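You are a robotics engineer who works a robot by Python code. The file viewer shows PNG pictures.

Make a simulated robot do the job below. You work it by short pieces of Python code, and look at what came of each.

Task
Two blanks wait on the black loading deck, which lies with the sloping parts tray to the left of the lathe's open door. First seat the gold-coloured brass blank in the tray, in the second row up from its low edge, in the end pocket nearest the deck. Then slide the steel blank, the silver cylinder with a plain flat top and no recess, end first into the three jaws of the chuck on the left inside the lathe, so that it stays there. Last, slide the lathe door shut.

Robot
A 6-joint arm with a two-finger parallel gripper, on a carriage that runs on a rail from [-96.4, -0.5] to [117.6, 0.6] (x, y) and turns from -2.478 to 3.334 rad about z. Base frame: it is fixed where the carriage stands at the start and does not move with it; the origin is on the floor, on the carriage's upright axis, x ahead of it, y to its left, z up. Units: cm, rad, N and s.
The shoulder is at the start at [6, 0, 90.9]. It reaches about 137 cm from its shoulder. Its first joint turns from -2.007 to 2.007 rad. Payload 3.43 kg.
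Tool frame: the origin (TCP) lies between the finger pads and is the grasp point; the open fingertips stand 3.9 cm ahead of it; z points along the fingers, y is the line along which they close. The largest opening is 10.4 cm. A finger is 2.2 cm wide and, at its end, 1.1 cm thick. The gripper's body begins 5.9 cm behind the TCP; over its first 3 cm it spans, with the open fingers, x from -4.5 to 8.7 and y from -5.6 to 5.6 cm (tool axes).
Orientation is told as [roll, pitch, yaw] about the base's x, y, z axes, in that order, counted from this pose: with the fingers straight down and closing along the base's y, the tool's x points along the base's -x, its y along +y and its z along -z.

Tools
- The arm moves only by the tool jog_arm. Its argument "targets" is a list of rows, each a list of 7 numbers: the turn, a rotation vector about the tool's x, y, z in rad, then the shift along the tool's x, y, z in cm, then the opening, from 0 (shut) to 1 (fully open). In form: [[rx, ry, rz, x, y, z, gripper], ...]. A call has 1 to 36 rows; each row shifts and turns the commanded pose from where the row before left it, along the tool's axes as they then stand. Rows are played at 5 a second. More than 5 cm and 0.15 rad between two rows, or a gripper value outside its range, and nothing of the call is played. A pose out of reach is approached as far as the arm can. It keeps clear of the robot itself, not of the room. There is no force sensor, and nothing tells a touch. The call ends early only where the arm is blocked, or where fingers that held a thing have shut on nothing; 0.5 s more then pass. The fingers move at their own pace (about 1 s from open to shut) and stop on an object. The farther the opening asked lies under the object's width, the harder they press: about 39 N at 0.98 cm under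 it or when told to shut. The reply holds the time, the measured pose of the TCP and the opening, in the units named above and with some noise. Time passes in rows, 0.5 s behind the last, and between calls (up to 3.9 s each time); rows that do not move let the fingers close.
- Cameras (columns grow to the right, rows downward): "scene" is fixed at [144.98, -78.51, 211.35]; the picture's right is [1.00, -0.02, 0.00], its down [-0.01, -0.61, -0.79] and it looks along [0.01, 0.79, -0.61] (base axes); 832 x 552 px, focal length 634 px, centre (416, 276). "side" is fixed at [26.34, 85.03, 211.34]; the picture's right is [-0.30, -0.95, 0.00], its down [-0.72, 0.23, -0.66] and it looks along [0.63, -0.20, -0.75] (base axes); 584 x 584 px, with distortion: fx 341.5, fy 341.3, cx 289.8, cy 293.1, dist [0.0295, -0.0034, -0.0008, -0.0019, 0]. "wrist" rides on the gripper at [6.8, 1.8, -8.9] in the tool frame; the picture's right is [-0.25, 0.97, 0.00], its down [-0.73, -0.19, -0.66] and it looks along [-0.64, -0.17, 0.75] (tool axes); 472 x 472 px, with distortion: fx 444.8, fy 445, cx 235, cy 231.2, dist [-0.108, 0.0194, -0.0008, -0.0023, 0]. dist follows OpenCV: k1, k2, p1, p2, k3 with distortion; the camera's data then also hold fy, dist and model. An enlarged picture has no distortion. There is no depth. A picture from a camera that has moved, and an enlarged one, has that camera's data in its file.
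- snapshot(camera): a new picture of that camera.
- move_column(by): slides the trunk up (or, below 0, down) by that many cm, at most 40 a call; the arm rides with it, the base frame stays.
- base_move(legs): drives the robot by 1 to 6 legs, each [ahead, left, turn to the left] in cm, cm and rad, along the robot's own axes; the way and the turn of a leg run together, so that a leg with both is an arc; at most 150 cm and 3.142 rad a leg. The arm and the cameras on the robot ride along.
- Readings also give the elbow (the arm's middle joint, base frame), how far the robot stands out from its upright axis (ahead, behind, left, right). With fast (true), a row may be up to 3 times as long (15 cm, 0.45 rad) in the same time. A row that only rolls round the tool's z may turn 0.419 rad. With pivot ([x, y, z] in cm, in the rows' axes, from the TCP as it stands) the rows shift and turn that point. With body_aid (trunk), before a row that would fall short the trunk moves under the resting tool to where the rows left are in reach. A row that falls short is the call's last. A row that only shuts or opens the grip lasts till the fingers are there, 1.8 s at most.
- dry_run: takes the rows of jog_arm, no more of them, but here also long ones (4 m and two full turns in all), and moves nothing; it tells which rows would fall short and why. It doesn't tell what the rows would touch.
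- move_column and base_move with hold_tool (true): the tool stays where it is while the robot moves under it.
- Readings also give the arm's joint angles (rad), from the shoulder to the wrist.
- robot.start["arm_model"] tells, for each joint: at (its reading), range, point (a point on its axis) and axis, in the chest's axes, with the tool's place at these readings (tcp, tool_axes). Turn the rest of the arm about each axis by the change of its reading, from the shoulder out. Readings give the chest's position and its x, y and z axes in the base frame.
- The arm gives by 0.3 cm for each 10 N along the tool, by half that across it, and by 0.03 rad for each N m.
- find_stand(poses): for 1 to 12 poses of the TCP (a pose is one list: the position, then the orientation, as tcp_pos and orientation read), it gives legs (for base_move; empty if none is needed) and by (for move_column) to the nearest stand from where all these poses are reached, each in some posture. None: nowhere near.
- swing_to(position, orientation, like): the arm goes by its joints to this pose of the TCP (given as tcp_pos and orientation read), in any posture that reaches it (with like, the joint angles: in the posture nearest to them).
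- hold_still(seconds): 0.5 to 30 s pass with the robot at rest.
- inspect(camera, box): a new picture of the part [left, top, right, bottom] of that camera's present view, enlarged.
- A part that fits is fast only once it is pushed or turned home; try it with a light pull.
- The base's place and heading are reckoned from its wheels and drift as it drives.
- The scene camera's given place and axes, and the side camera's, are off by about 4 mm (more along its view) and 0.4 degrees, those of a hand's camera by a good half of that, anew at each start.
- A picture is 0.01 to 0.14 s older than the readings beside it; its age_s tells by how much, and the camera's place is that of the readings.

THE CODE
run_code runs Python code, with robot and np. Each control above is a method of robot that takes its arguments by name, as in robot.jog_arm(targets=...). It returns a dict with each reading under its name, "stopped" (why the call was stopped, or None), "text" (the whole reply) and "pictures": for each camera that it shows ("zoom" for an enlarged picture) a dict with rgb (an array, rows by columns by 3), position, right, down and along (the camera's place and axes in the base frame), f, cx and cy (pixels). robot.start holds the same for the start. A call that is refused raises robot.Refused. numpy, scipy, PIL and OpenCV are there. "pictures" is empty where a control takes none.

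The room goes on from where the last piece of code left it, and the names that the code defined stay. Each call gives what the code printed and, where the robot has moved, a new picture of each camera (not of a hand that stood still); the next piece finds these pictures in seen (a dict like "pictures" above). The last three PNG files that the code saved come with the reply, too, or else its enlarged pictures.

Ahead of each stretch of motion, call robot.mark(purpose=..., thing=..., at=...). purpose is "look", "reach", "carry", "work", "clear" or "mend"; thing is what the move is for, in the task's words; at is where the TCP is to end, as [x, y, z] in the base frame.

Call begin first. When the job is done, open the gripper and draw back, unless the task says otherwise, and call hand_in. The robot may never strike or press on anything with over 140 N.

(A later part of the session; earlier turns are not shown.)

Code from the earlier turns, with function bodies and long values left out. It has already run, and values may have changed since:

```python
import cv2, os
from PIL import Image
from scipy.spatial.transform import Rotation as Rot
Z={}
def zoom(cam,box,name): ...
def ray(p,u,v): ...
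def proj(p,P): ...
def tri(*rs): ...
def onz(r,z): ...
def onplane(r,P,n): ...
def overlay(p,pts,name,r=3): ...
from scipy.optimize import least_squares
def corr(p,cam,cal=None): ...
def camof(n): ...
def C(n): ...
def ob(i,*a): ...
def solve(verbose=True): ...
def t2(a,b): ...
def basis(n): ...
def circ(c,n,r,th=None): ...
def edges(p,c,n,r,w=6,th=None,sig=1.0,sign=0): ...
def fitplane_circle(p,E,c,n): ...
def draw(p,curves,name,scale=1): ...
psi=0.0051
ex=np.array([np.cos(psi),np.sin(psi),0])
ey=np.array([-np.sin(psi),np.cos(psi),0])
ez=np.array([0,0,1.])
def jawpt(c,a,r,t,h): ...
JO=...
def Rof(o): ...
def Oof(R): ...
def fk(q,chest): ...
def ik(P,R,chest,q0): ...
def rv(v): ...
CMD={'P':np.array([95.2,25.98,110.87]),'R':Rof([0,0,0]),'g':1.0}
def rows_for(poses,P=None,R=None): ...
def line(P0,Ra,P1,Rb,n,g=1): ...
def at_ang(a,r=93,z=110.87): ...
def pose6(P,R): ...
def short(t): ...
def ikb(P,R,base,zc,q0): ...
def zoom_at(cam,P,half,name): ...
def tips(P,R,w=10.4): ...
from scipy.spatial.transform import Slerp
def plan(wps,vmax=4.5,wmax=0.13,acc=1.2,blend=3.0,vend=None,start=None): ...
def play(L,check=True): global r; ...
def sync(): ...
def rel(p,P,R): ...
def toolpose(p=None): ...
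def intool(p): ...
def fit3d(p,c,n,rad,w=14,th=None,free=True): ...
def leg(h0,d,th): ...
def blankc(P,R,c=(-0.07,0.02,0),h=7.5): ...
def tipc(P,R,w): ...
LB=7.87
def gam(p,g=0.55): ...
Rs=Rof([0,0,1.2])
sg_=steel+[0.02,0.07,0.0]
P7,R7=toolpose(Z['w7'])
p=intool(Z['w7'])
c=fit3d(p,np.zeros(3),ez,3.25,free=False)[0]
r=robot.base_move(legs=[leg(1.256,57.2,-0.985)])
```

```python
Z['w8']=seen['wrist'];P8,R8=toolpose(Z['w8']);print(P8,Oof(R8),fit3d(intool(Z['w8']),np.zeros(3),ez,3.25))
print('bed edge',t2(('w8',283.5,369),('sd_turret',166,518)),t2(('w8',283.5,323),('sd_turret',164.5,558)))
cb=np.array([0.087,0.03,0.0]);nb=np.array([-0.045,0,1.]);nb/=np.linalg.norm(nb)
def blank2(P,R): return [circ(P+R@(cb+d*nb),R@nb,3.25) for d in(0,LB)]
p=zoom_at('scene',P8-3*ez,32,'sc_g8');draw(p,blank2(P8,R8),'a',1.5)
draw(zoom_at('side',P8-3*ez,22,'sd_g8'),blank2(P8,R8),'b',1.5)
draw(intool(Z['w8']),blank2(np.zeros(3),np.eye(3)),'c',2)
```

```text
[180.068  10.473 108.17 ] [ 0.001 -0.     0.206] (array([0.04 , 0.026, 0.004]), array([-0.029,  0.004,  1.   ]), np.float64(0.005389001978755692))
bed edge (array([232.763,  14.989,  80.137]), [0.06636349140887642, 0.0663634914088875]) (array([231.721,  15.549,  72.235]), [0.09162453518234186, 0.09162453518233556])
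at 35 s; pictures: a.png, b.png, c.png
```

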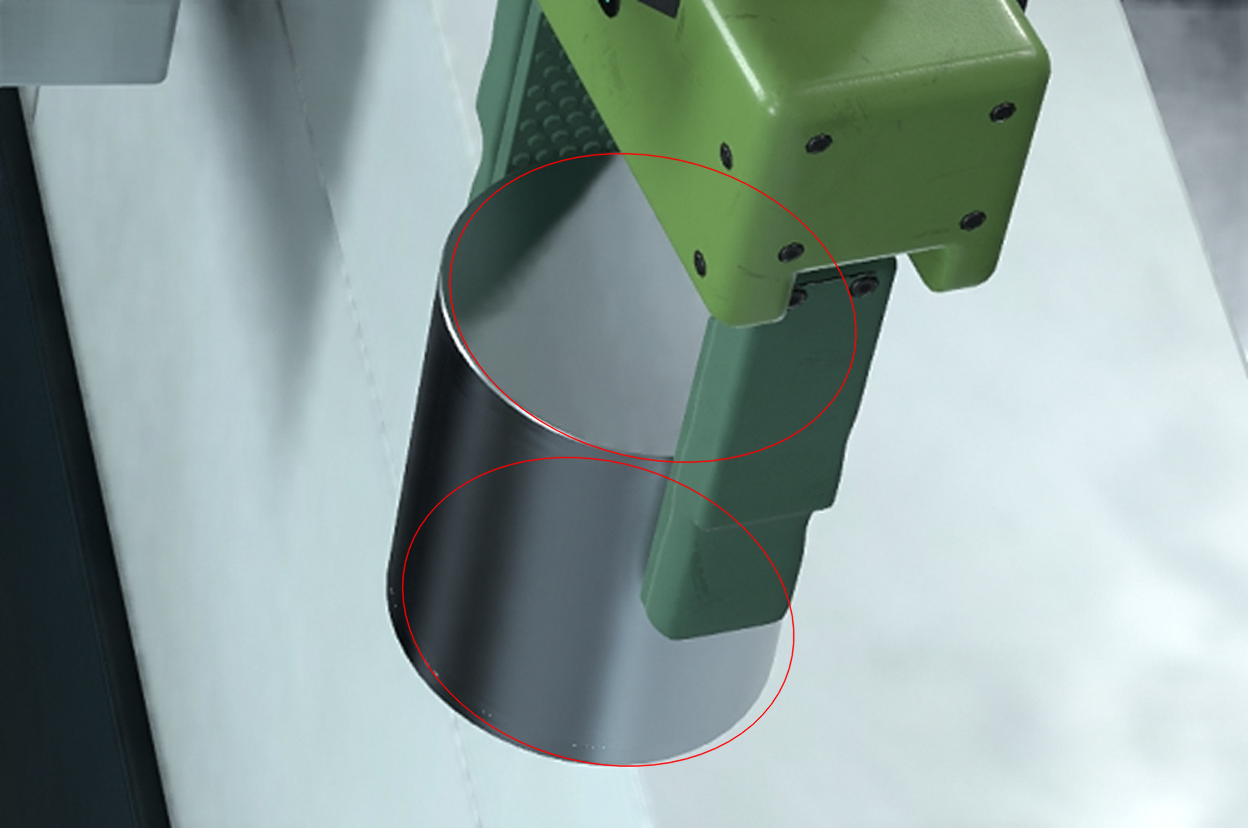

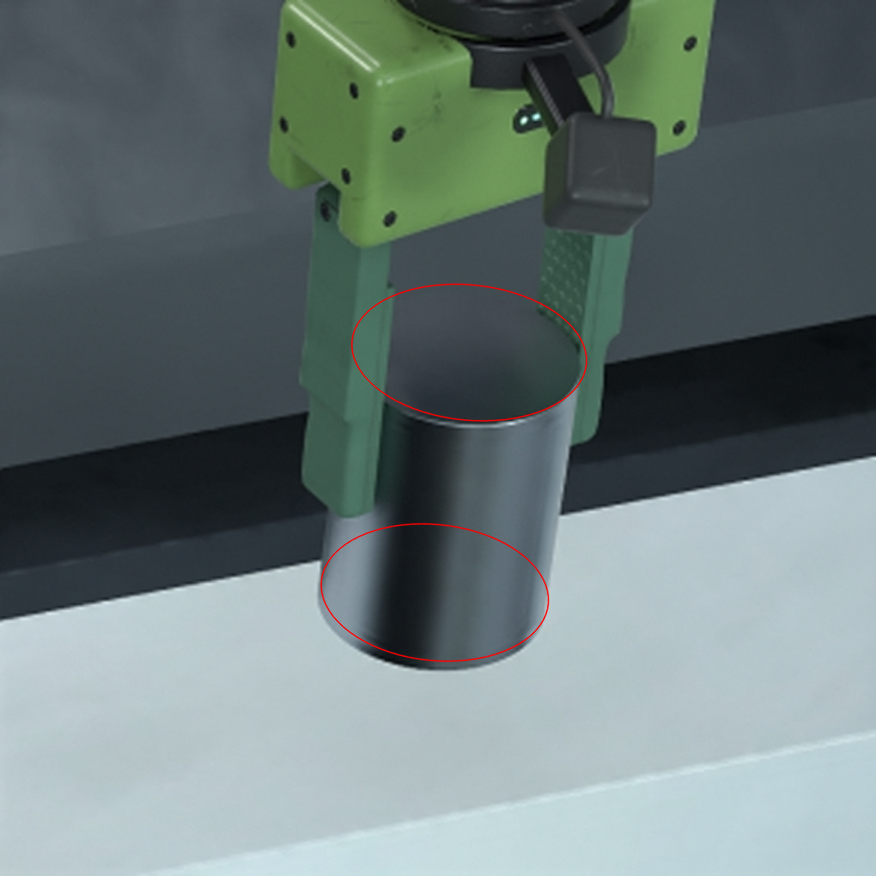

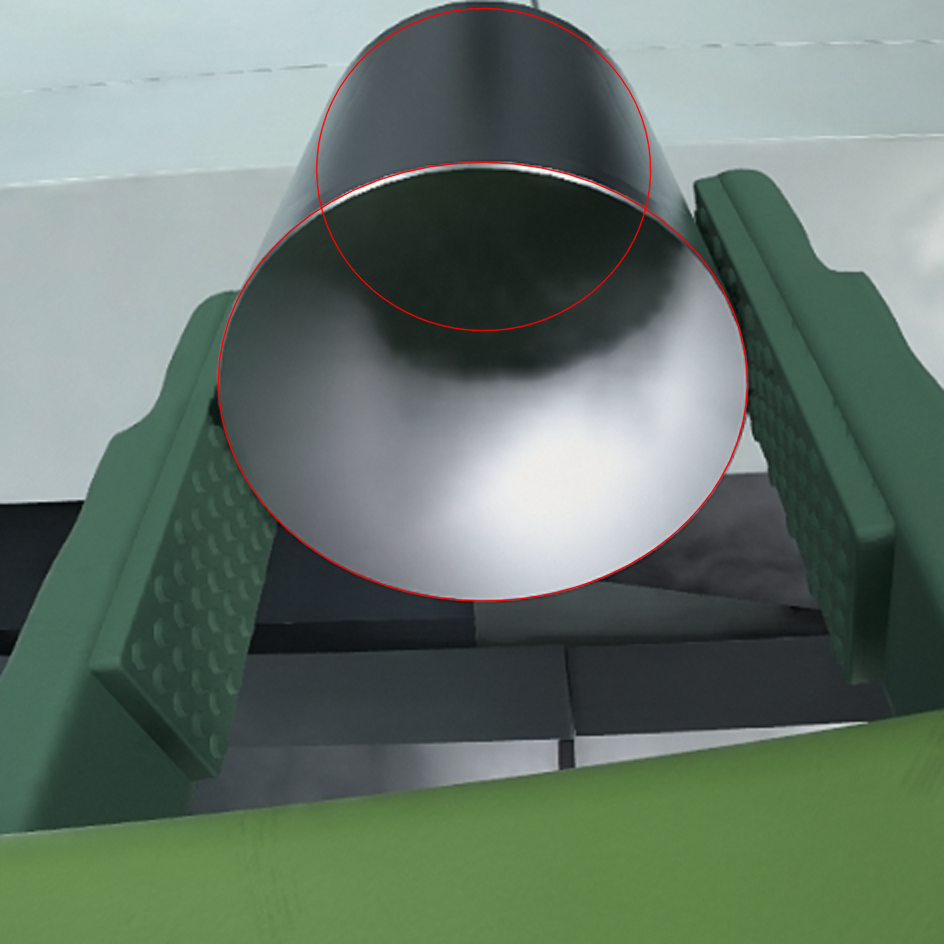

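```python
cb=np.array([0.05,0.03,0.0]);nb=np.array([-0.029,0.002,1.]);nb/=np.linalg.norm(nb)
def align(a,b):
    w=np.cross(a,b);n=np.linalg.norm(w);return np.eye(3) if n<1e-9 else rv(w/n*np.arctan2(n,np.dot(a,b)))
Rc=Rof([np.pi/2,0,psi])@align(nb,ez);print(Oof(Rc),Rc@nb)
CMD.update(P=np.array([180.07,10.47,108.1]),R=Rof([0,0,0.2055]),g=0.0)
Rmid=Slerp([0,1],Rot.from_matrix([CMD['R'],Rc]))(0.85).as_matrix()
L=plan([([219,35,115],Rmid,0),([224.8,41.5,116.5],Rc,0)],vmax=3.2,wmax=0.1,acc=0.6,blend=7)
q=np.array(r['joint angles']);base=[114.93,0.6,0.262]
for P_,R_,g in L[::2]:
    q,e=ikb(P_,R_,base,114.95,q);pts=fk(q,np.array([0,0,114.95]))[2]@rv([0,0,base[2]]).T+[base[0],base[1],0]
    print('tip',P_+R_@[0,0,LB],'wrist',pts[5],'elbow',pts[3],q)
print(ikb([225.5,54,116.3],Rc,base,114.95,q))
print(len(L),robot.dry_run(targets=rows_for(L+[([225.7,55,116.3],Rc,0)]))['text'])
```

```text
[1.569 0.    0.034] [-0.005  1.    -0.   ]
tip [180.342  10.722 100.28 ] wrist [180.373  10.442 129.599] elbow [160.503   7.679 171.25 ] [ 0.124  0.552  0.     2.241  0.028  0.348 -0.093]
tip [182.278  12.516 100.658] wrist [182.541  10.243 129.888] elbow [161.176   7.445 170.791] [ 0.132  0.564  0.     2.194  0.206  0.391 -0.26 ]
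tip [186.081  16.022 101.505] wrist [186.761   9.879 130.166] elbow [162.806   7.075 169.607] [ 0.146  0.592  0.     2.101  0.463  0.492 -0.485]
tip [191.154  20.629 102.842] wrist [192.298   9.525 129.954] elbow [165.454   6.759 167.491] [ 0.159  0.641  0.     1.978  0.689  0.642 -0.653]
tip [196.292  25.172 104.42 ] wrist [197.786   9.423 129.106] elbow [168.486   6.658 164.76 ] [ 0.168  0.699  0.     1.853  0.856  0.796 -0.74 ]
tip [201.464  29.581 106.211] wrist [203.179   9.686 127.68 ] elbow [171.717   6.811 161.432] [ 0.171  0.766  0.     1.723  0.996  0.947 -0.779]
tip [206.673  33.82  108.186] wrist [208.473  10.413 125.751] elbow [175.008   7.263 157.491] [ 0.168  0.841  0.     1.587  1.126  1.091 -0.784]
tip [211.919  37.859 110.312] wrist [213.666  11.687 123.412] elbow [178.24    8.053 152.893] [ 0.16   0.923  0.     1.44   1.256  1.223 -0.761]
tip [217.129  41.755 112.552] wrist [218.688  13.66  120.793] elbow [181.275   9.266 147.594] [ 0.145  1.012  0.     1.278  1.392  1.339 -0.711]
tip [221.312  45.793 114.678] wrist [222.6    16.745 118.449] elbow [183.515  11.147 142.499] [ 0.12   1.094  0.     1.125  1.526  1.415 -0.648]
tip [223.694  48.446 116.014] wrist [224.773  19.164 117.04 ] elbow [184.677  12.609 139.101] [ 0.1    1.147  0.     1.022  1.612  1.448 -0.601]
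tip [224.532  49.365 116.484] wrist [225.529  20.062 116.543] elbow [185.063  13.148 137.803] [ 0.093  1.167  0.     0.982  1.643  1.457 -0.582]
(array([-0.019,  1.238,  0.   ,  0.805,  1.683,  1.351, -0.484]), np.float64(4.577707964141072e-14))
23 every row is in reach
at 35 s; pictures: scene, wrist, side
```

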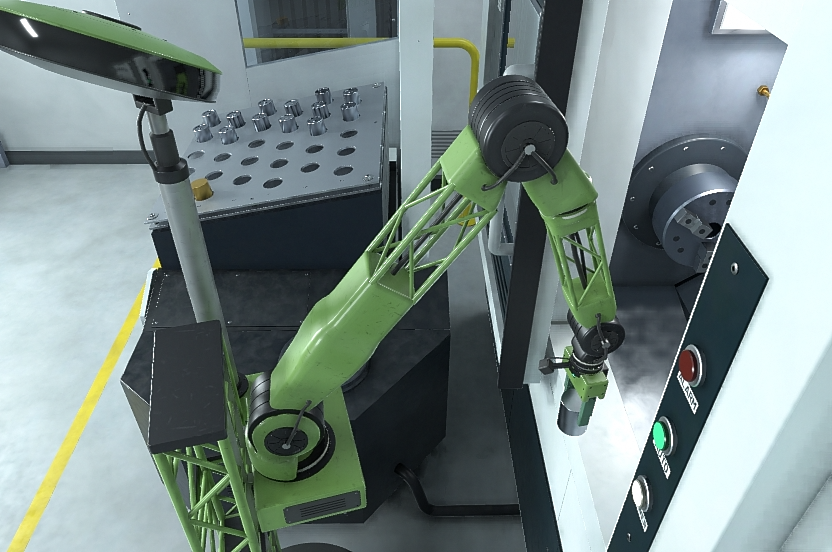

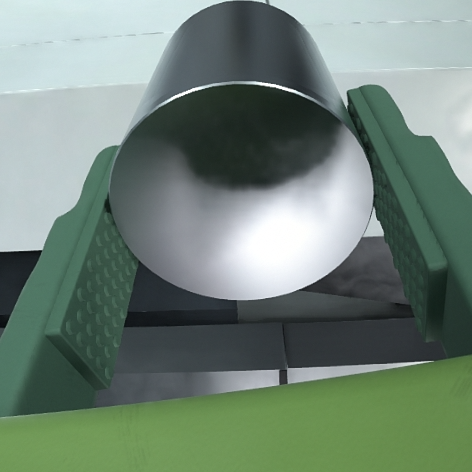

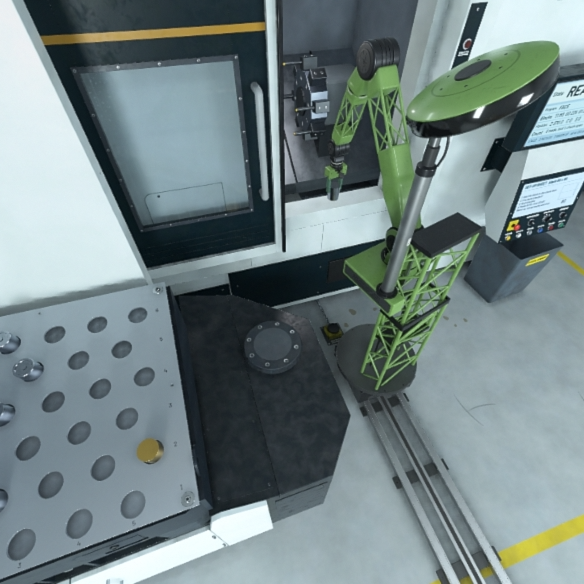

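```python
L=plan([([216.5,35,115],Rmid,0),([223.5,42.5,116.5],Rc,0)],vmax=3.2,wmax=0.1,acc=0.6,blend=7)
play(L)
Z['w9']=p=robot.snapshot(camera='wrist')['pictures']['wrist'];P9,R9=toolpose(p);print(P9,Oof(R9),fit3d(intool(p),np.zeros(3),ez,3.25))
```

```text
23 rows; cmd [223.5  42.5 116.5] [1.569 0.    0.034] meas [223.41, 42.6, 116.32] [1.561, -0.002, 0.032] w 6.51 q [0.082, 1.147, 0.0, 1.03, 1.646, 1.443, -0.613] chest [114.91, 0.66, 114.98] t 40.2
[223.571  42.496 116.467] [ 1.56  -0.002  0.033] (array([ 0.088,  0.011, -0.015]), array([-0.023,  0.005,  1.   ]), np.float64(0.007292262910249869))
at 40 s; pictures: scene, wrist, side
```

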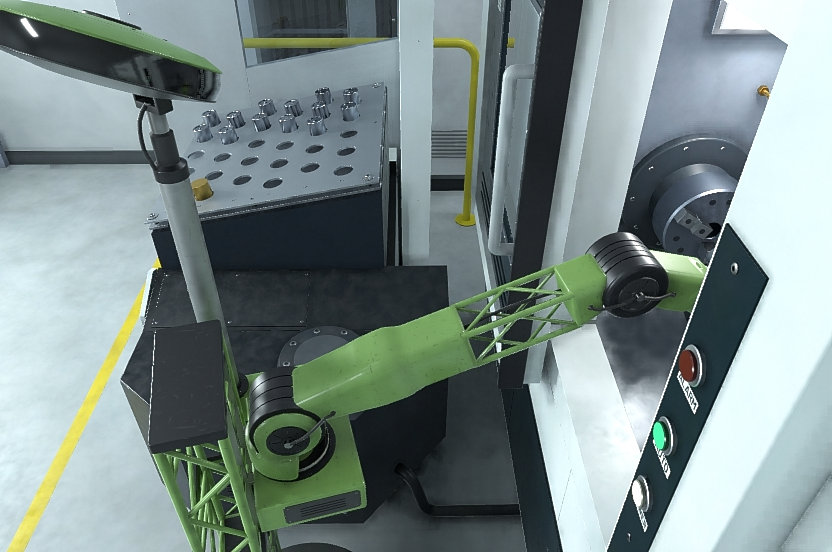

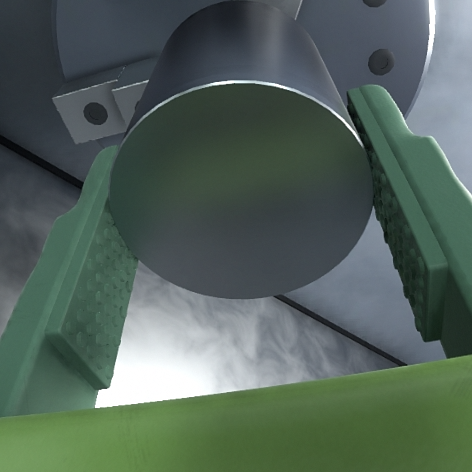

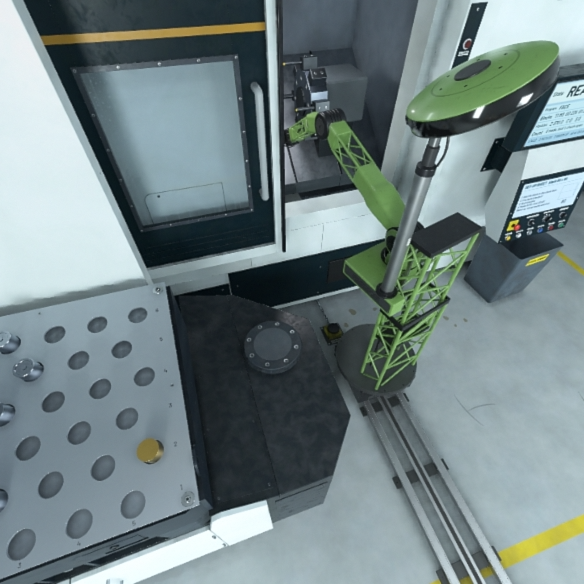

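```python
for box,n,f in[([30,20,170,160],'w9a','a'),([290,0,450,160],'w9b','b')]:
    Z[n]=robot.inspect(camera='wrist',box=box)['pictures']['zoom']
    Image.fromarray(cv2.resize(gam(Z[n],0.8)['rgb'],None,fx=2,fy=2,interpolation=cv2.INTER_CUBIC)).save(f+'.png');print({k:v for k,v in Z[n].items() if k!='rgb'})
```

```text
{'position': array([217.11,  33.4 , 118.31]), 'right': array([0.25 , 0.019, 0.968]), 'down': array([ 0.752, -0.634, -0.182]), 'along': array([ 0.61 ,  0.773, -0.173]), 'f': 1406.7, 'cx': 677.4, 'cy': 697.9, 'age_s': 0.022}
{'position': array([217.11,  33.4 , 118.31]), 'right': array([0.25 , 0.019, 0.968]), 'down': array([ 0.752, -0.634, -0.182]), 'along': array([ 0.61 ,  0.773, -0.173]), 'f': 1212.5, 'cx': -150.9, 'cy': 666.9, 'age_s': 0.022}
at 40 s; pictures: a.png, b.png
```

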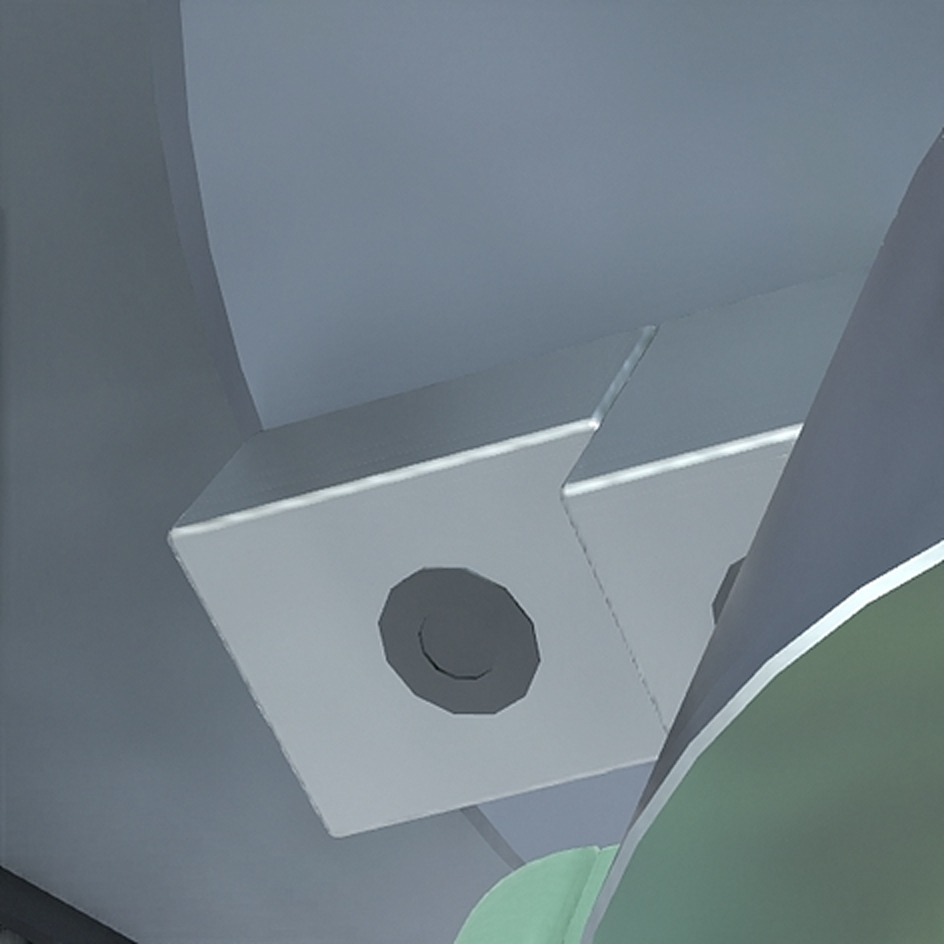

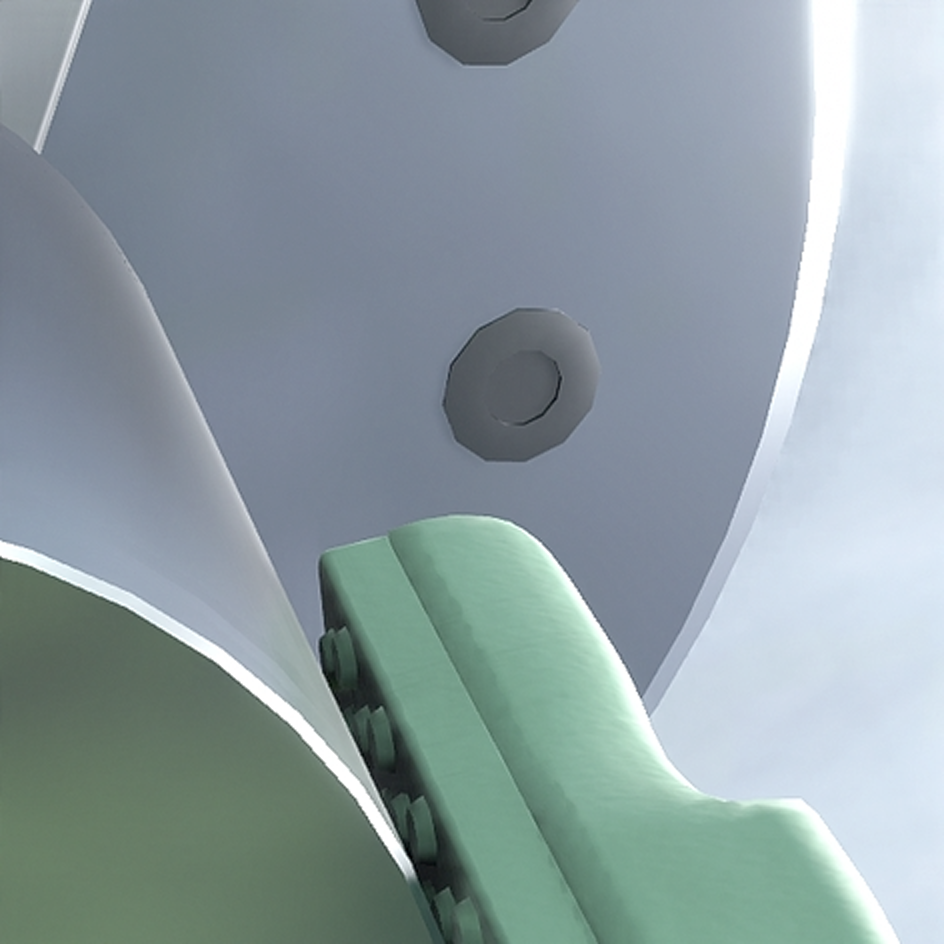

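```python
h2_=lambda u,v:((u+.5)/2-.5,(v+.5)/2-.5)
CO=[('sc_jaws','j',(j,ri,sd,hi),(u,v)) for j,ri,sd,hi,u,v in JO]
CO+=[('sc_jaws','jb',(2,0),(293.3,218.3)),('sc_jaws','jb',(2,1),(374.3,279)),('sc_jaws','jb',(0,0),(390.5,485)),
 ('sc_jaws','fb',(1,1),(437.7,104.6)),('sc_jaws','fb',(2,-1),(219.7,322)),('sc_jaws','fb',(2,1),(246.5,390.5)),('sc_jaws','fb',(1,-1),(539.5,104.2))]
CO+=[('w9a','j',(0,2,-1,1),h2_(170,534)),('w9a','j',(0,2,1,1),h2_(333,838)),('w9a','j',(0,1,-1,2),h2_(562,491)),('w9a','j',(0,1,-1,1),h2_(597,424)),('w9a','j',(0,1,-1,0),h2_(650,325)),('w9a','jb',(0,0),h2_(459.5,641)),('w9b','fb',(1,-1),h2_(521.5,385))]
RIM=[('w9a',h2_(182,20)),('w9a',h2_(189,125)),('w9a',h2_(210,248)),('w9a',h2_(243,372)),('w9b',h2_(813,100)),('w9b',h2_(806,226)),('w9b',h2_(786,364)),('w9b',h2_(742,505)),('w9b',h2_(677,642)),
 ('sc_jaws',(152.5,325)),('sc_jaws',(510,39.5)),('sc_jaws',(388,63.5))]
def cpt(x,kind,a,c):
    ang=x[3];R=x[4:7];w=x[7];Hh=[0,x[8],x[9]]
    if kind=='j': return jawpt(c,ang+a[0]*2*np.pi/3,R[a[1]],a[2]*w/2,Hh[a[3]])
    if kind=='jb': return jawpt(c,ang+a[0]*2*np.pi/3,x[10+a[1]],0,Hh[1+a[1]]+0.03)
    if kind=='fb': return jawpt(c,ang+(a[0]+.5)*2*np.pi/3+a[1]*x[13],x[12],0,0.03)
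def fitchuck():
    def f(x):
        o=[];PC={n:C(n) for n in set(k[0] for k in CO)}
        for n,kind,a,uv in CO:
            wr=camof(n)=='wrist';c=x[:3]+(x[15:18] if wr else 0)
            o+=list((proj(PC[n],cpt(x,kind,a,c))[0]-uv)/(1.5 if wr else 0.7))
        for n,uv in RIM:
            c=x[:3]+(x[15:18] if camof(n)=='wrist' else 0);o.append((np.linalg.norm(onplane(ray(PC[n],*uv),c,ey)-c)-x[14])/0.05)
        return np.r_[o,(x[15:18]-[0.18,0,0.05])/0.25]
    o=least_squares(f,[225.5,62,116.3,-np.pi/2,3.5,7.4,12,3.35,2.55,4.3,9.7,5.5,9.3,.28,12,0,0,0],loss='soft_l1')
    x=o.x;print('world',x[:3],'odo',x[:3]+x[15:18],'ang',x[3],'R',x[4:7],'w',x[7],'h',x[8:10],x[10:15],'off',x[15:],'res',np.abs(o.fun).max(),np.sqrt(np.mean(o.fun**2)));return x
xc=fitchuck()
def chuckc(x,odo):
    c=x[:3]+(x[15:18] if odo else 0);out=[circ(c,ey,x[14])]
    for j in range(3):
        for (ra,rb,h) in[(0,1,2),(1,2,1)]:
            out.append(np.array([cpt(x,'j',(j,a,b,h),c) for a,b in[(ra,-1),(ra,1),(rb,1),(rb,-1)]]))
        out.append(np.array([cpt(x,'j',(j,0,b,h),c) for b,h in[(-1,0),(1,0),(1,2),(-1,2)]]))
        for sg in(-1,1): out.append(circ(cpt(x,'fb',(j,sg),c),ey,1.0))
    return out
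draw(gam(C('w9'),.8),chuckc(xc,1)+blank2(P9,R9),'a',2.5)
draw(gam(zoom_at('scene',xc[:3],46,'sc_j9'),.7),chuckc(xc,0),'b',1.5)
```

```text
world [226.003  63.08  115.633] odo [226.37   62.95  115.659] ang -1.5703164390233275 R [ 3.589  7.477 12.102] w 3.4018428060893804 h [2.682 4.432] [ 9.782  5.748  9.203  0.241 12.16 ] off [ 0.367 -0.13   0.026] res 3.1840138440920023 1.0193819435101044
at 40 s; pictures: a.png, b.png
```

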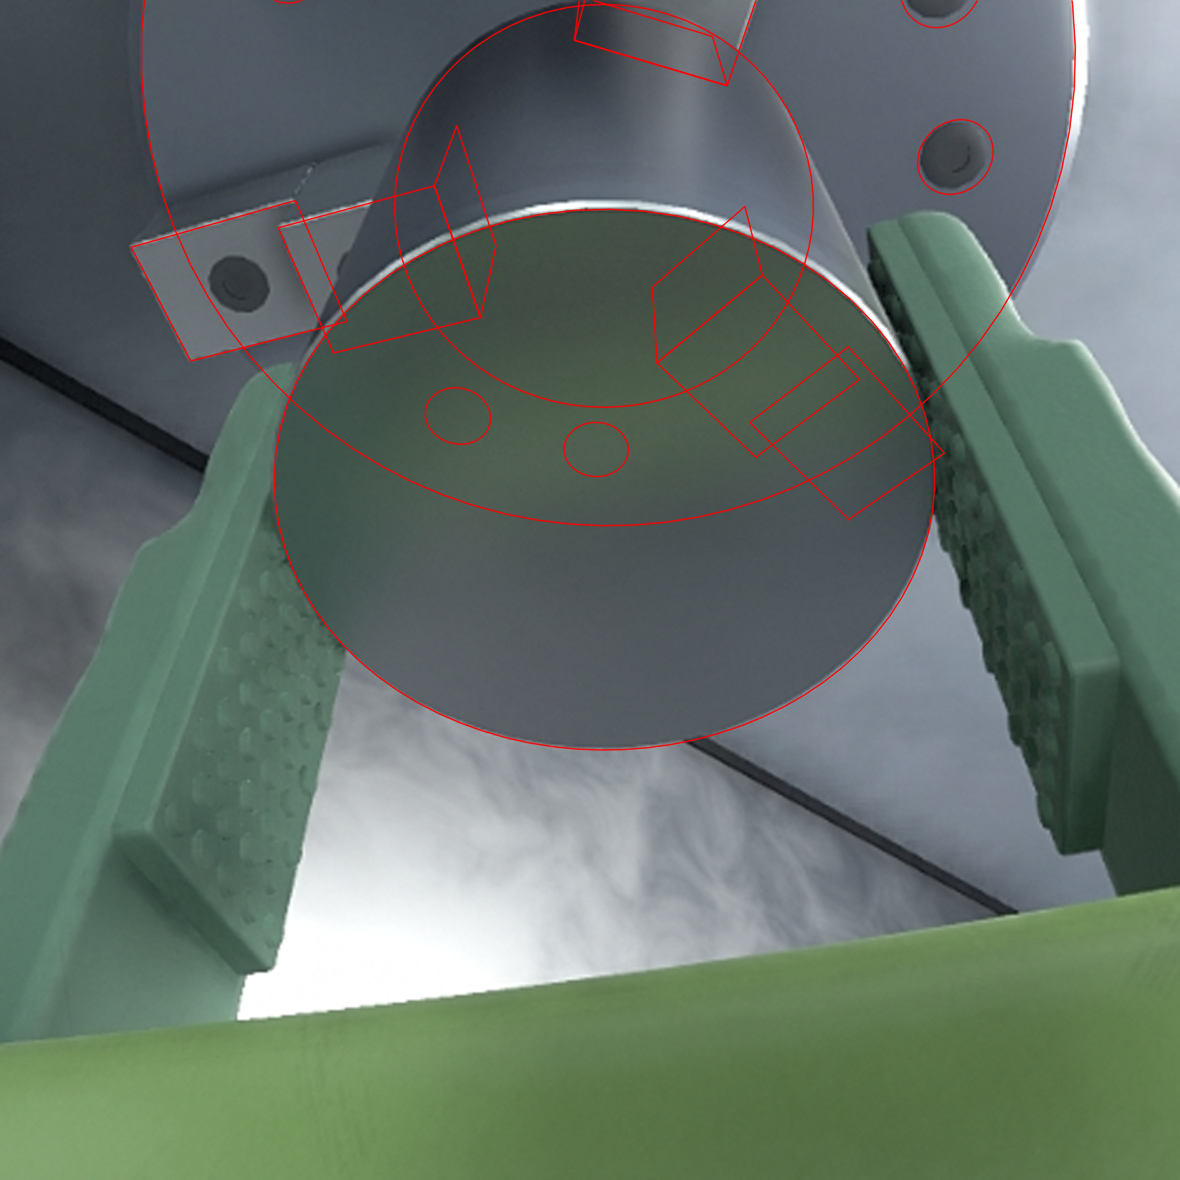

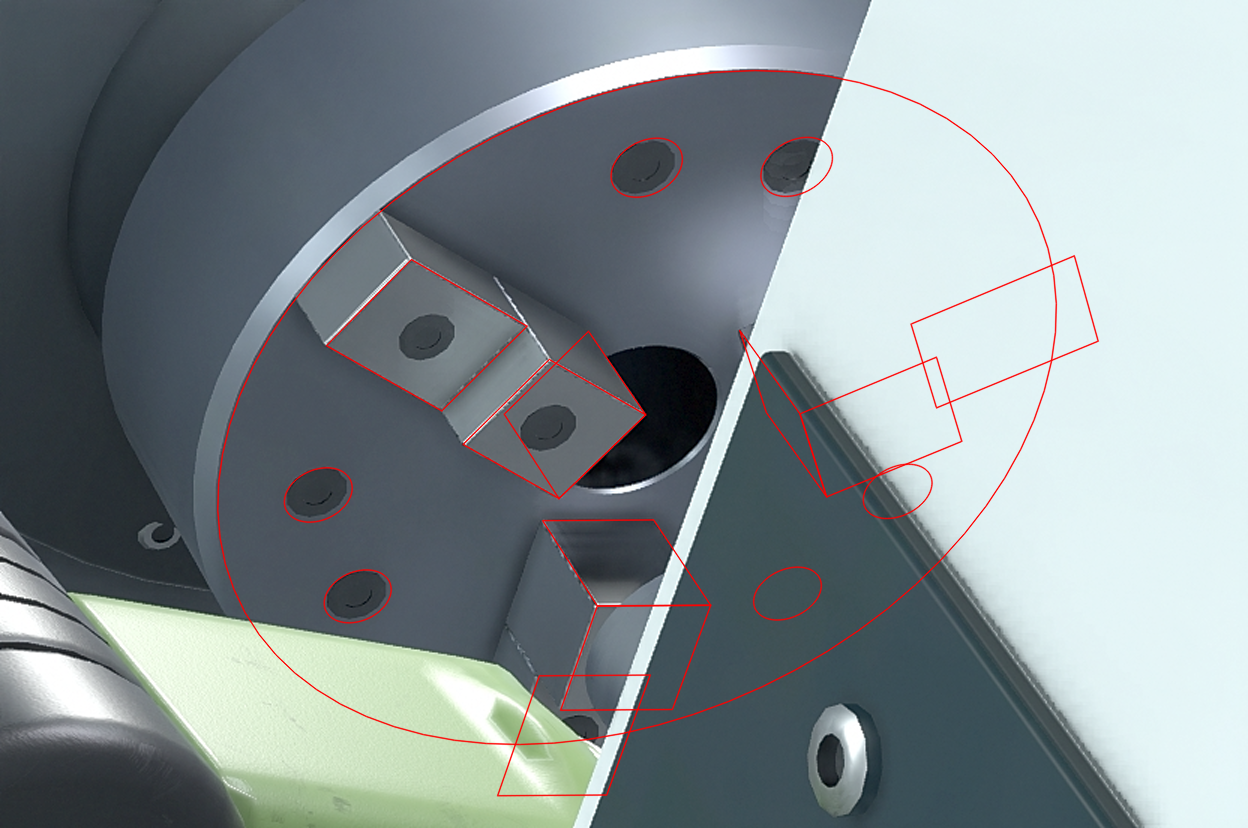

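```python
cc=np.array([226.33,62.95,115.66]);cb=np.array([0.07,0.02,0.0]);nb=np.array([-0.026,0.002,1.]);nb/=np.linalg.norm(nb)
Rc2=Rof([1.578,0,0.032])
def onaxis(d,dz=0): return cc-(d+LB)*ey+[0,0,dz]   # d: gap of the blank's tip to the chuck's face
play(plan([(onaxis(7.2),Rc2,0),(onaxis(5.45),Rc2,0)],vmax=1.6,acc=0.5,blend=1.5))
Z['w10']=p=robot.snapshot(camera='wrist')['pictures']['wrist'];P10,R10=toolpose(p);print(P10,Oof(R10),fit3d(intool(p),np.zeros(3),ez,3.25),'tip',P10+R10@(cb+LB*nb))
want=[circ(cc-d*ey,ey,3.25) for d in(5.45,5.45+LB)]
draw(gam(C('w10'),.8),chuckc(xc,1)+want,'a',2.5)
draw(gam(zoom_at('scene',xc[:3]-3*ey,24,'sc_j10'),.7),[circ(xc[:3]-d*ey,ey,3.25) for d in(5.45,5.45+LB)],'b',1.5)
```

```text
8 rows; cmd [226.398  49.63  115.66 ] [1.578 0.    0.032] meas [226.31, 49.5, 115.66] [1.578, -0.001, 0.034] w 6.51 q [0.023, 1.234, 0.0, 0.829, 1.677, 1.395, -0.506] chest [115.01, 0.64, 114.93] t 42.6
[226.263  49.491 115.905] [ 1.579 -0.001  0.034] (array([0.103, 0.029, 0.018]), array([-0.042, -0.005,  0.999]), np.float64(0.009505078141379464)) tip [226.128  57.358 116.009]
at 43 s; pictures: scene, wrist, side, a.png, b.png
```

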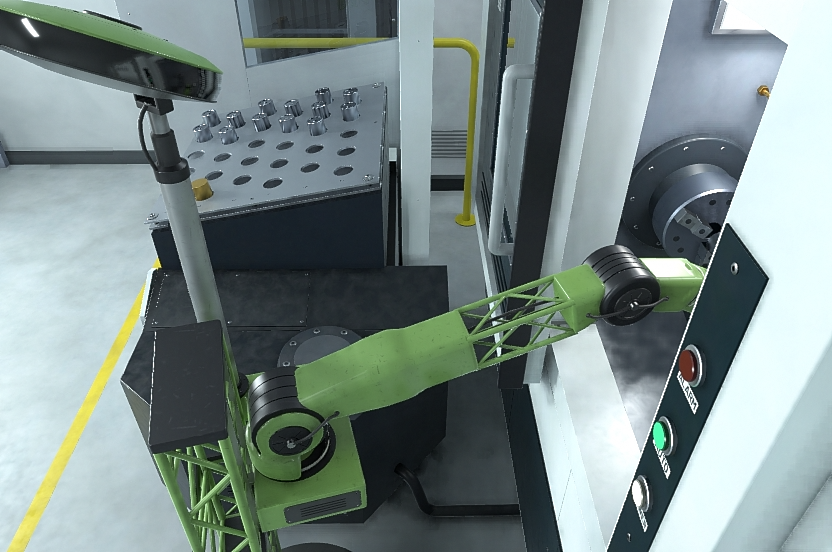

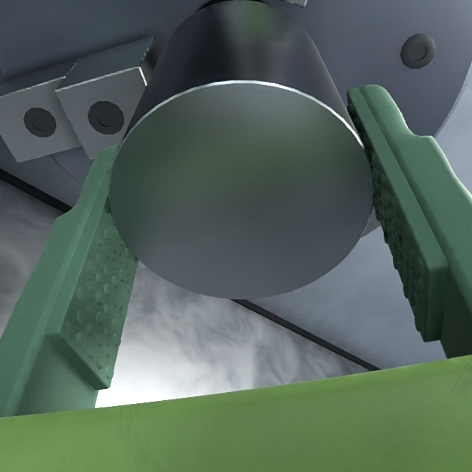

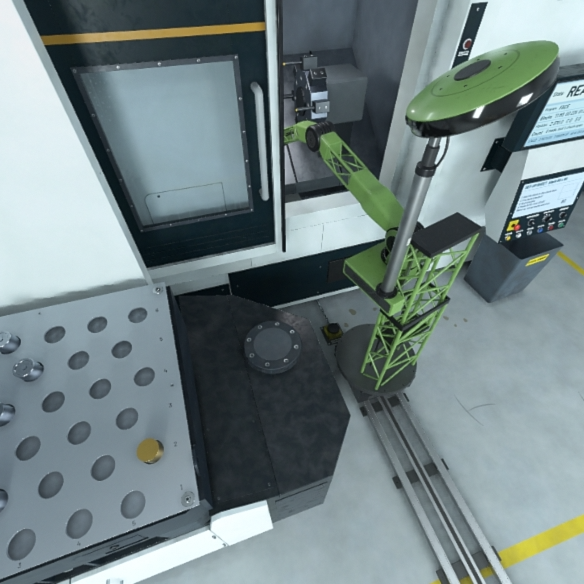

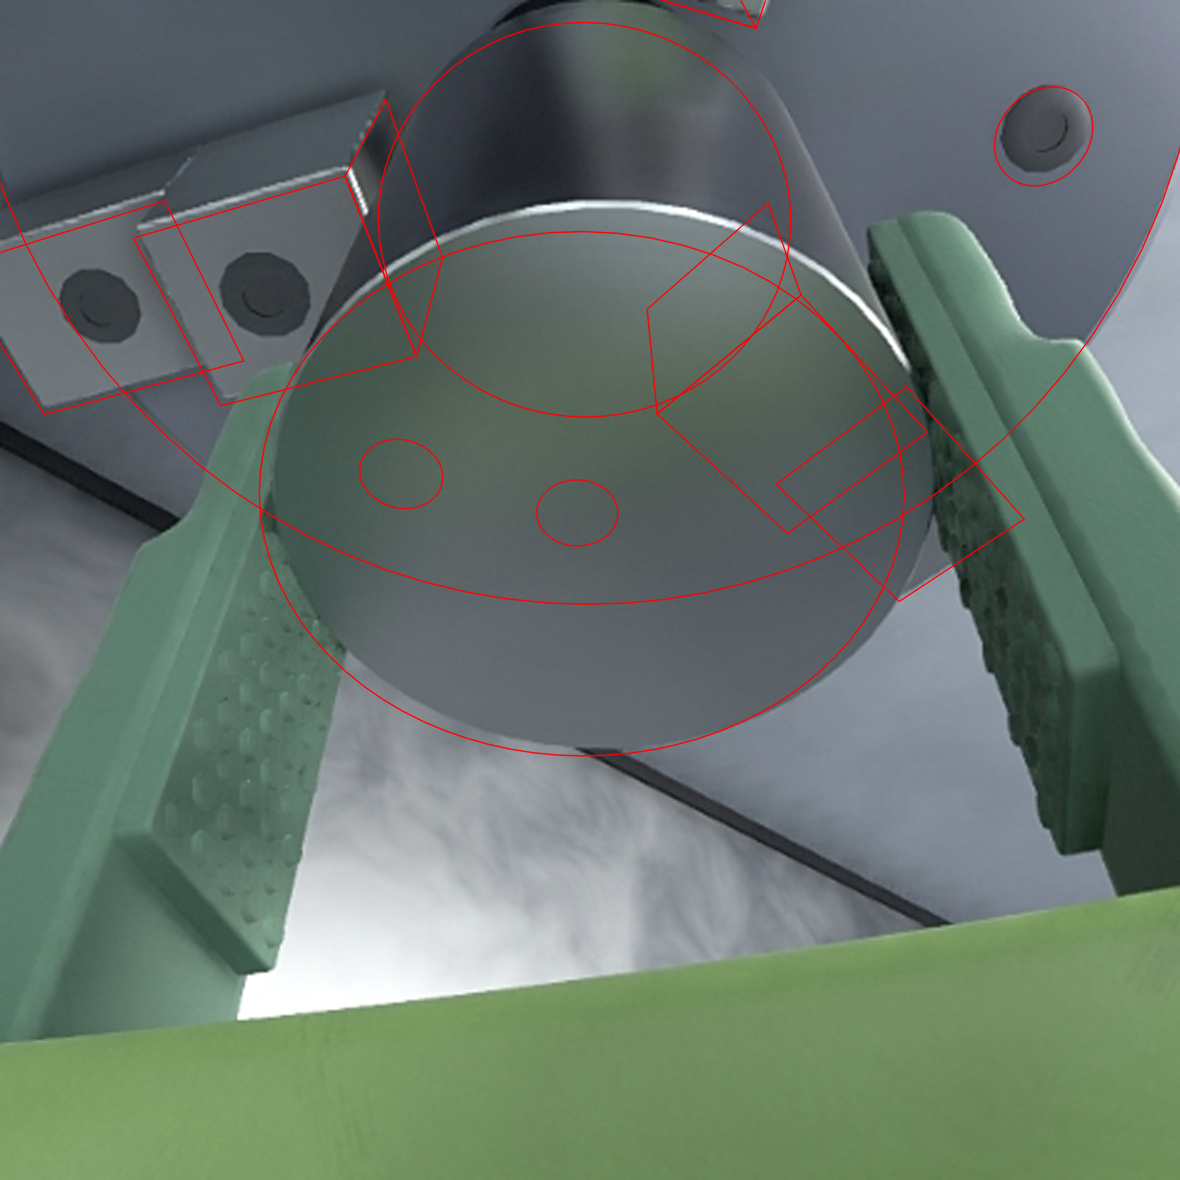

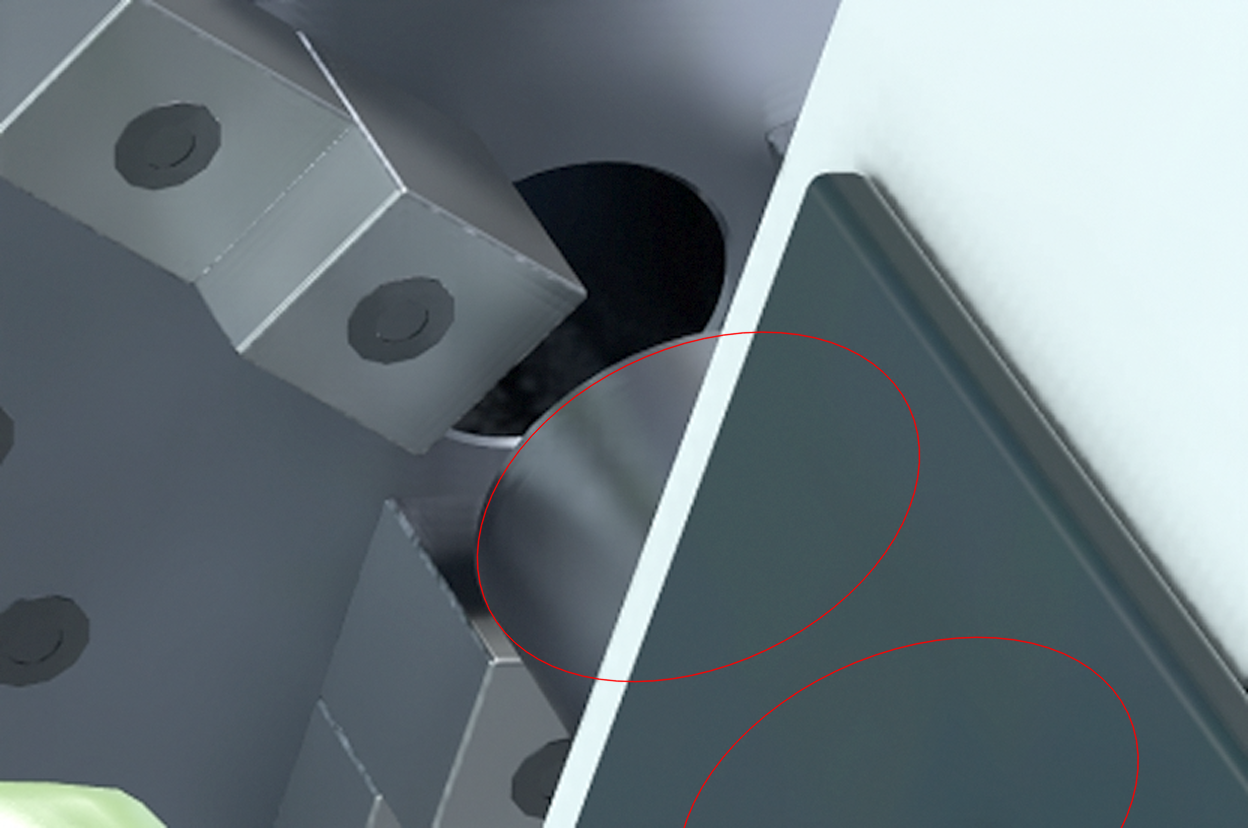

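```python
for box,n,f in[([0,20,170,190],'w10a','a'),([270,0,460,190],'w10b','b'),([140,0,340,200],'w10c','c')]:
    Z[n]=robot.inspect(camera='wrist',box=box)['pictures']['zoom']
    Image.fromarray(cv2.resize(gam(Z[n],0.8)['rgb'],None,fx=2,fy=2,interpolation=cv2.INTER_CUBIC)).save(f+'.png');print(toolpose(Z[n])[0],Oof(toolpose(Z[n])[1]))
```

```text
[226.263  49.491 115.905] [ 1.579 -0.001  0.034]
[226.263  49.491 115.905] [ 1.579 -0.001  0.034]
[226.263  49.491 115.905] [ 1.579 -0.001  0.034]
at 43 s; pictures: a.png, b.png, c.png
```

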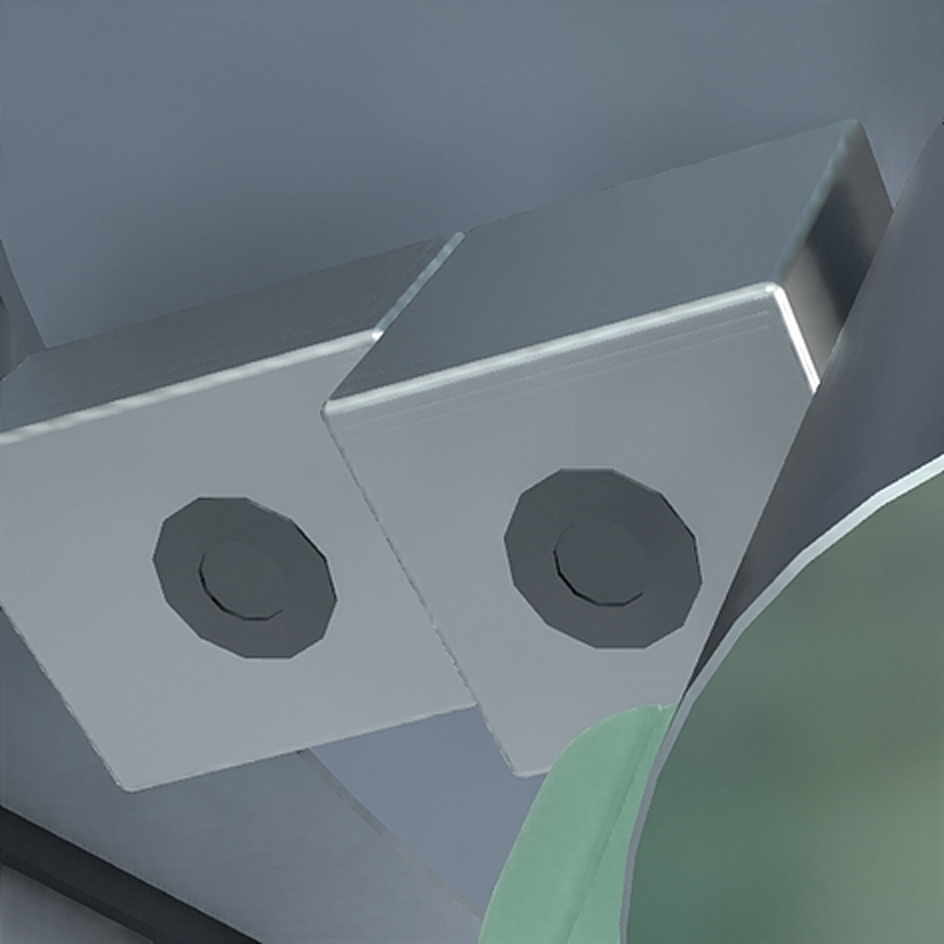

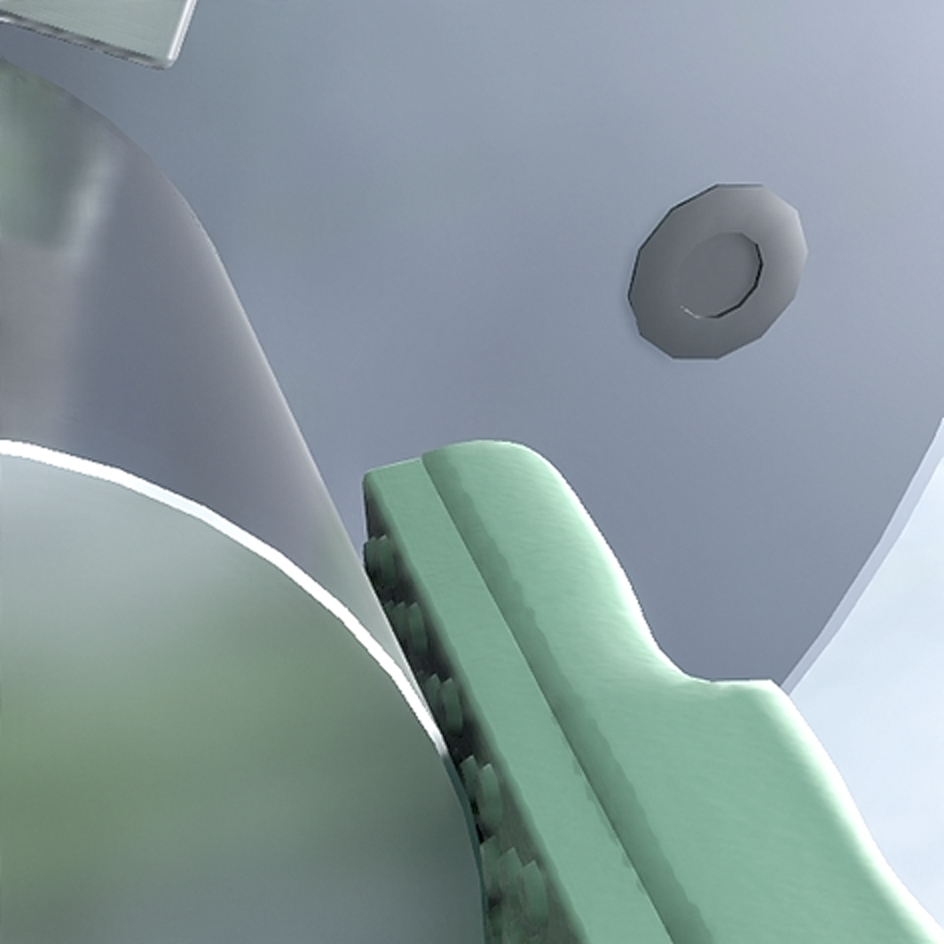

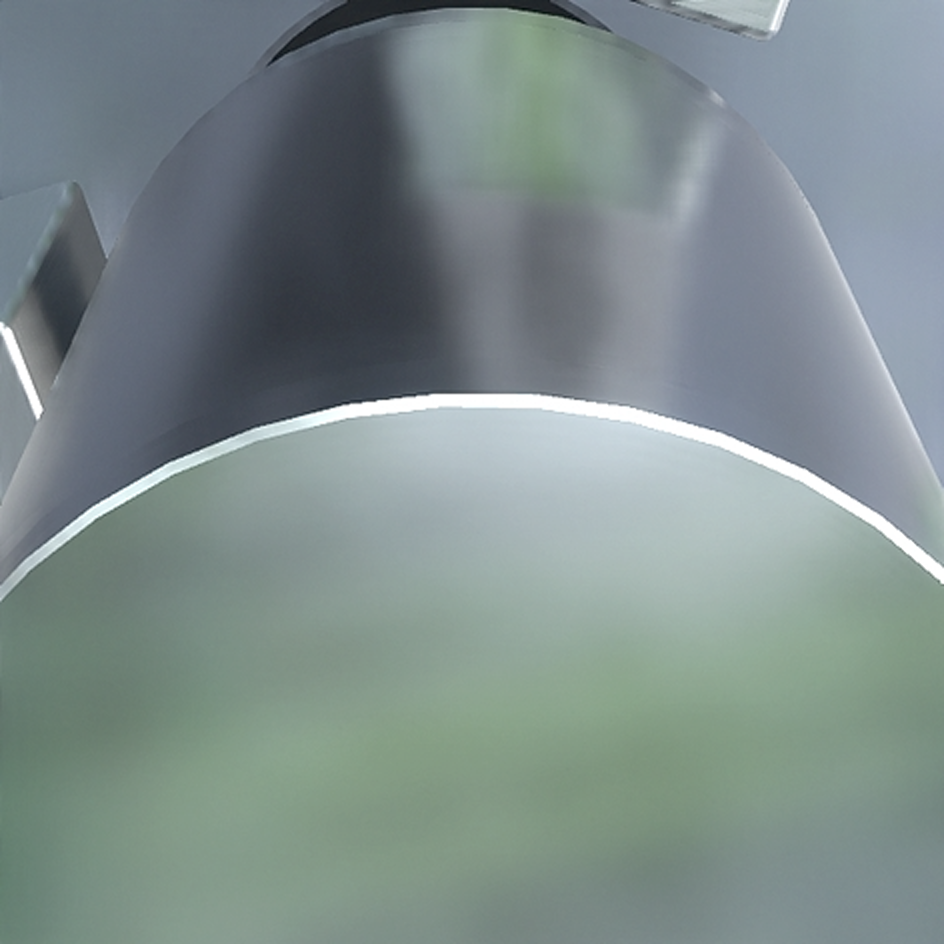

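```python
C10=[('w10a','jb',(0,0),h2_(244.5,578)),('w10a','jb',(0,1),h2_(603.5,558.5)),('w10a','j',(0,1,-1,2),h2_(322,408)),('w10a','j',(0,0,-1,2),h2_(775,286)),('w10a','j',(0,0,-1,0),h2_(857,117)),('w10a','j',(0,1,1,2),h2_(516,779)),('w10a','j',(0,2,1,1),h2_(123,794)),('w10b','fb',(1,-1),h2_(718,272)),('w10b','j',(2,0,-1,2),h2_(171,70))]
PC={n:C(n) for n in['w10a','w10b','w10c']}
o=least_squares(lambda c:np.concatenate([proj(PC[n],cpt(xc,k,a,c))[0]-uv for n,k,a,uv in C10]),cc);c10=o.x;print('chuck',c10,o.fun)
E=[h2_(*e) for e in[(161,162),(205,112),(265,66),(330,34),(400,13),(470,7),(545,14),(612,31),(725,97),(770,147),(815,214)]]
tip=P10+R10@(cb+(LB-0.08)*nb);Q=np.array([onplane(ray(PC['w10c'],*e),tip,ey) for e in E])
o=least_squares(lambda d:np.linalg.norm(Q-(tip+d[0]*ex+d[1]*ez),axis=1)-3.25,[0,0]);tip2=tip+o.x[0]*ex+o.x[1]*ez;print(o.x,o.fun)
for nm,t in[('tip',tip2),('rear',P10+R10@cb)]: d=t-c10;print(nm,d@ex,d@ey,d@ez)
```

```text
chuck [226.244  62.953 115.759] [ 0.616  0.7    3.048 -1.102 -2.635  1.812 -0.48  -0.398  0.131  1.998
 -1.375 -1.06   1.414 -0.833  1.69   0.702 -1.64  -1.58 ]
[-0.033 -0.014] [-0.007  0.     0.001 -0.002  0.004 -0.001 -0.003  0.009  0.012 -0.011
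 -0.007]
tip -0.17723793601090765 -5.674676783576612 0.2344153119530148
rear -0.11976002908776556 -13.464194521565535 0.16566131484711377
at 43 s; pictures: none, as the robot has not moved
```

```python
P0=CMD['P'].copy();Rc3=Rof([1.573,0,0.029]);dl=0.12*ex-0.19*ez
Pin=P0+dl+5.85*ey-0.08*ez
robot.mark(purpose='work',thing='steel blank into the chuck',at=[float(v) for v in np.round(Pin,1)])
play(plan([(P0+dl+0.55*ey,Rc3,0,0.25),(Pin,Rc3,0)],vmax=0.6,acc=0.15,blend=0.3))
Z['w11']=p=robot.snapshot(camera='wrist')['pictures']['wrist'];P11,R11=toolpose(p);print(P11,Oof(R11),fit3d(intool(p),np.zeros(3),ez,3.25),'tip',P11+R11@(cb+LB*nb))
draw(gam(C('w11'),.8),chuckc(xc,1),'a',2)
draw(gam(zoom_at('scene',xc[:3]-3*ey,24,'sc_j11'),.7),[circ(xc[:3]-d*ey,ey,3.25) for d in(0,LB)],'b',1.5)
```

```text
15 rows; cmd [226.488  55.481 115.39 ] [1.573 0.    0.029] meas [226.36, 55.12, 115.38] [1.573, -0.002, 0.027] w 6.51 q [-0.028, 1.269, 0.0, 0.744, 1.686, 1.337, -0.459] chest [115.03, 0.63, 114.93] t 46.0
[226.437  55.145 115.36 ] [ 1.574 -0.001  0.027] (array([ 0.12 ,  0.038, -0.01 ]), array([-0.036, -0.005,  0.999]), np.float64(0.011107978707122879)) tip [226.358  63.013 115.417]
at 46 s; pictures: scene, wrist, side, a.png, b.png
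```

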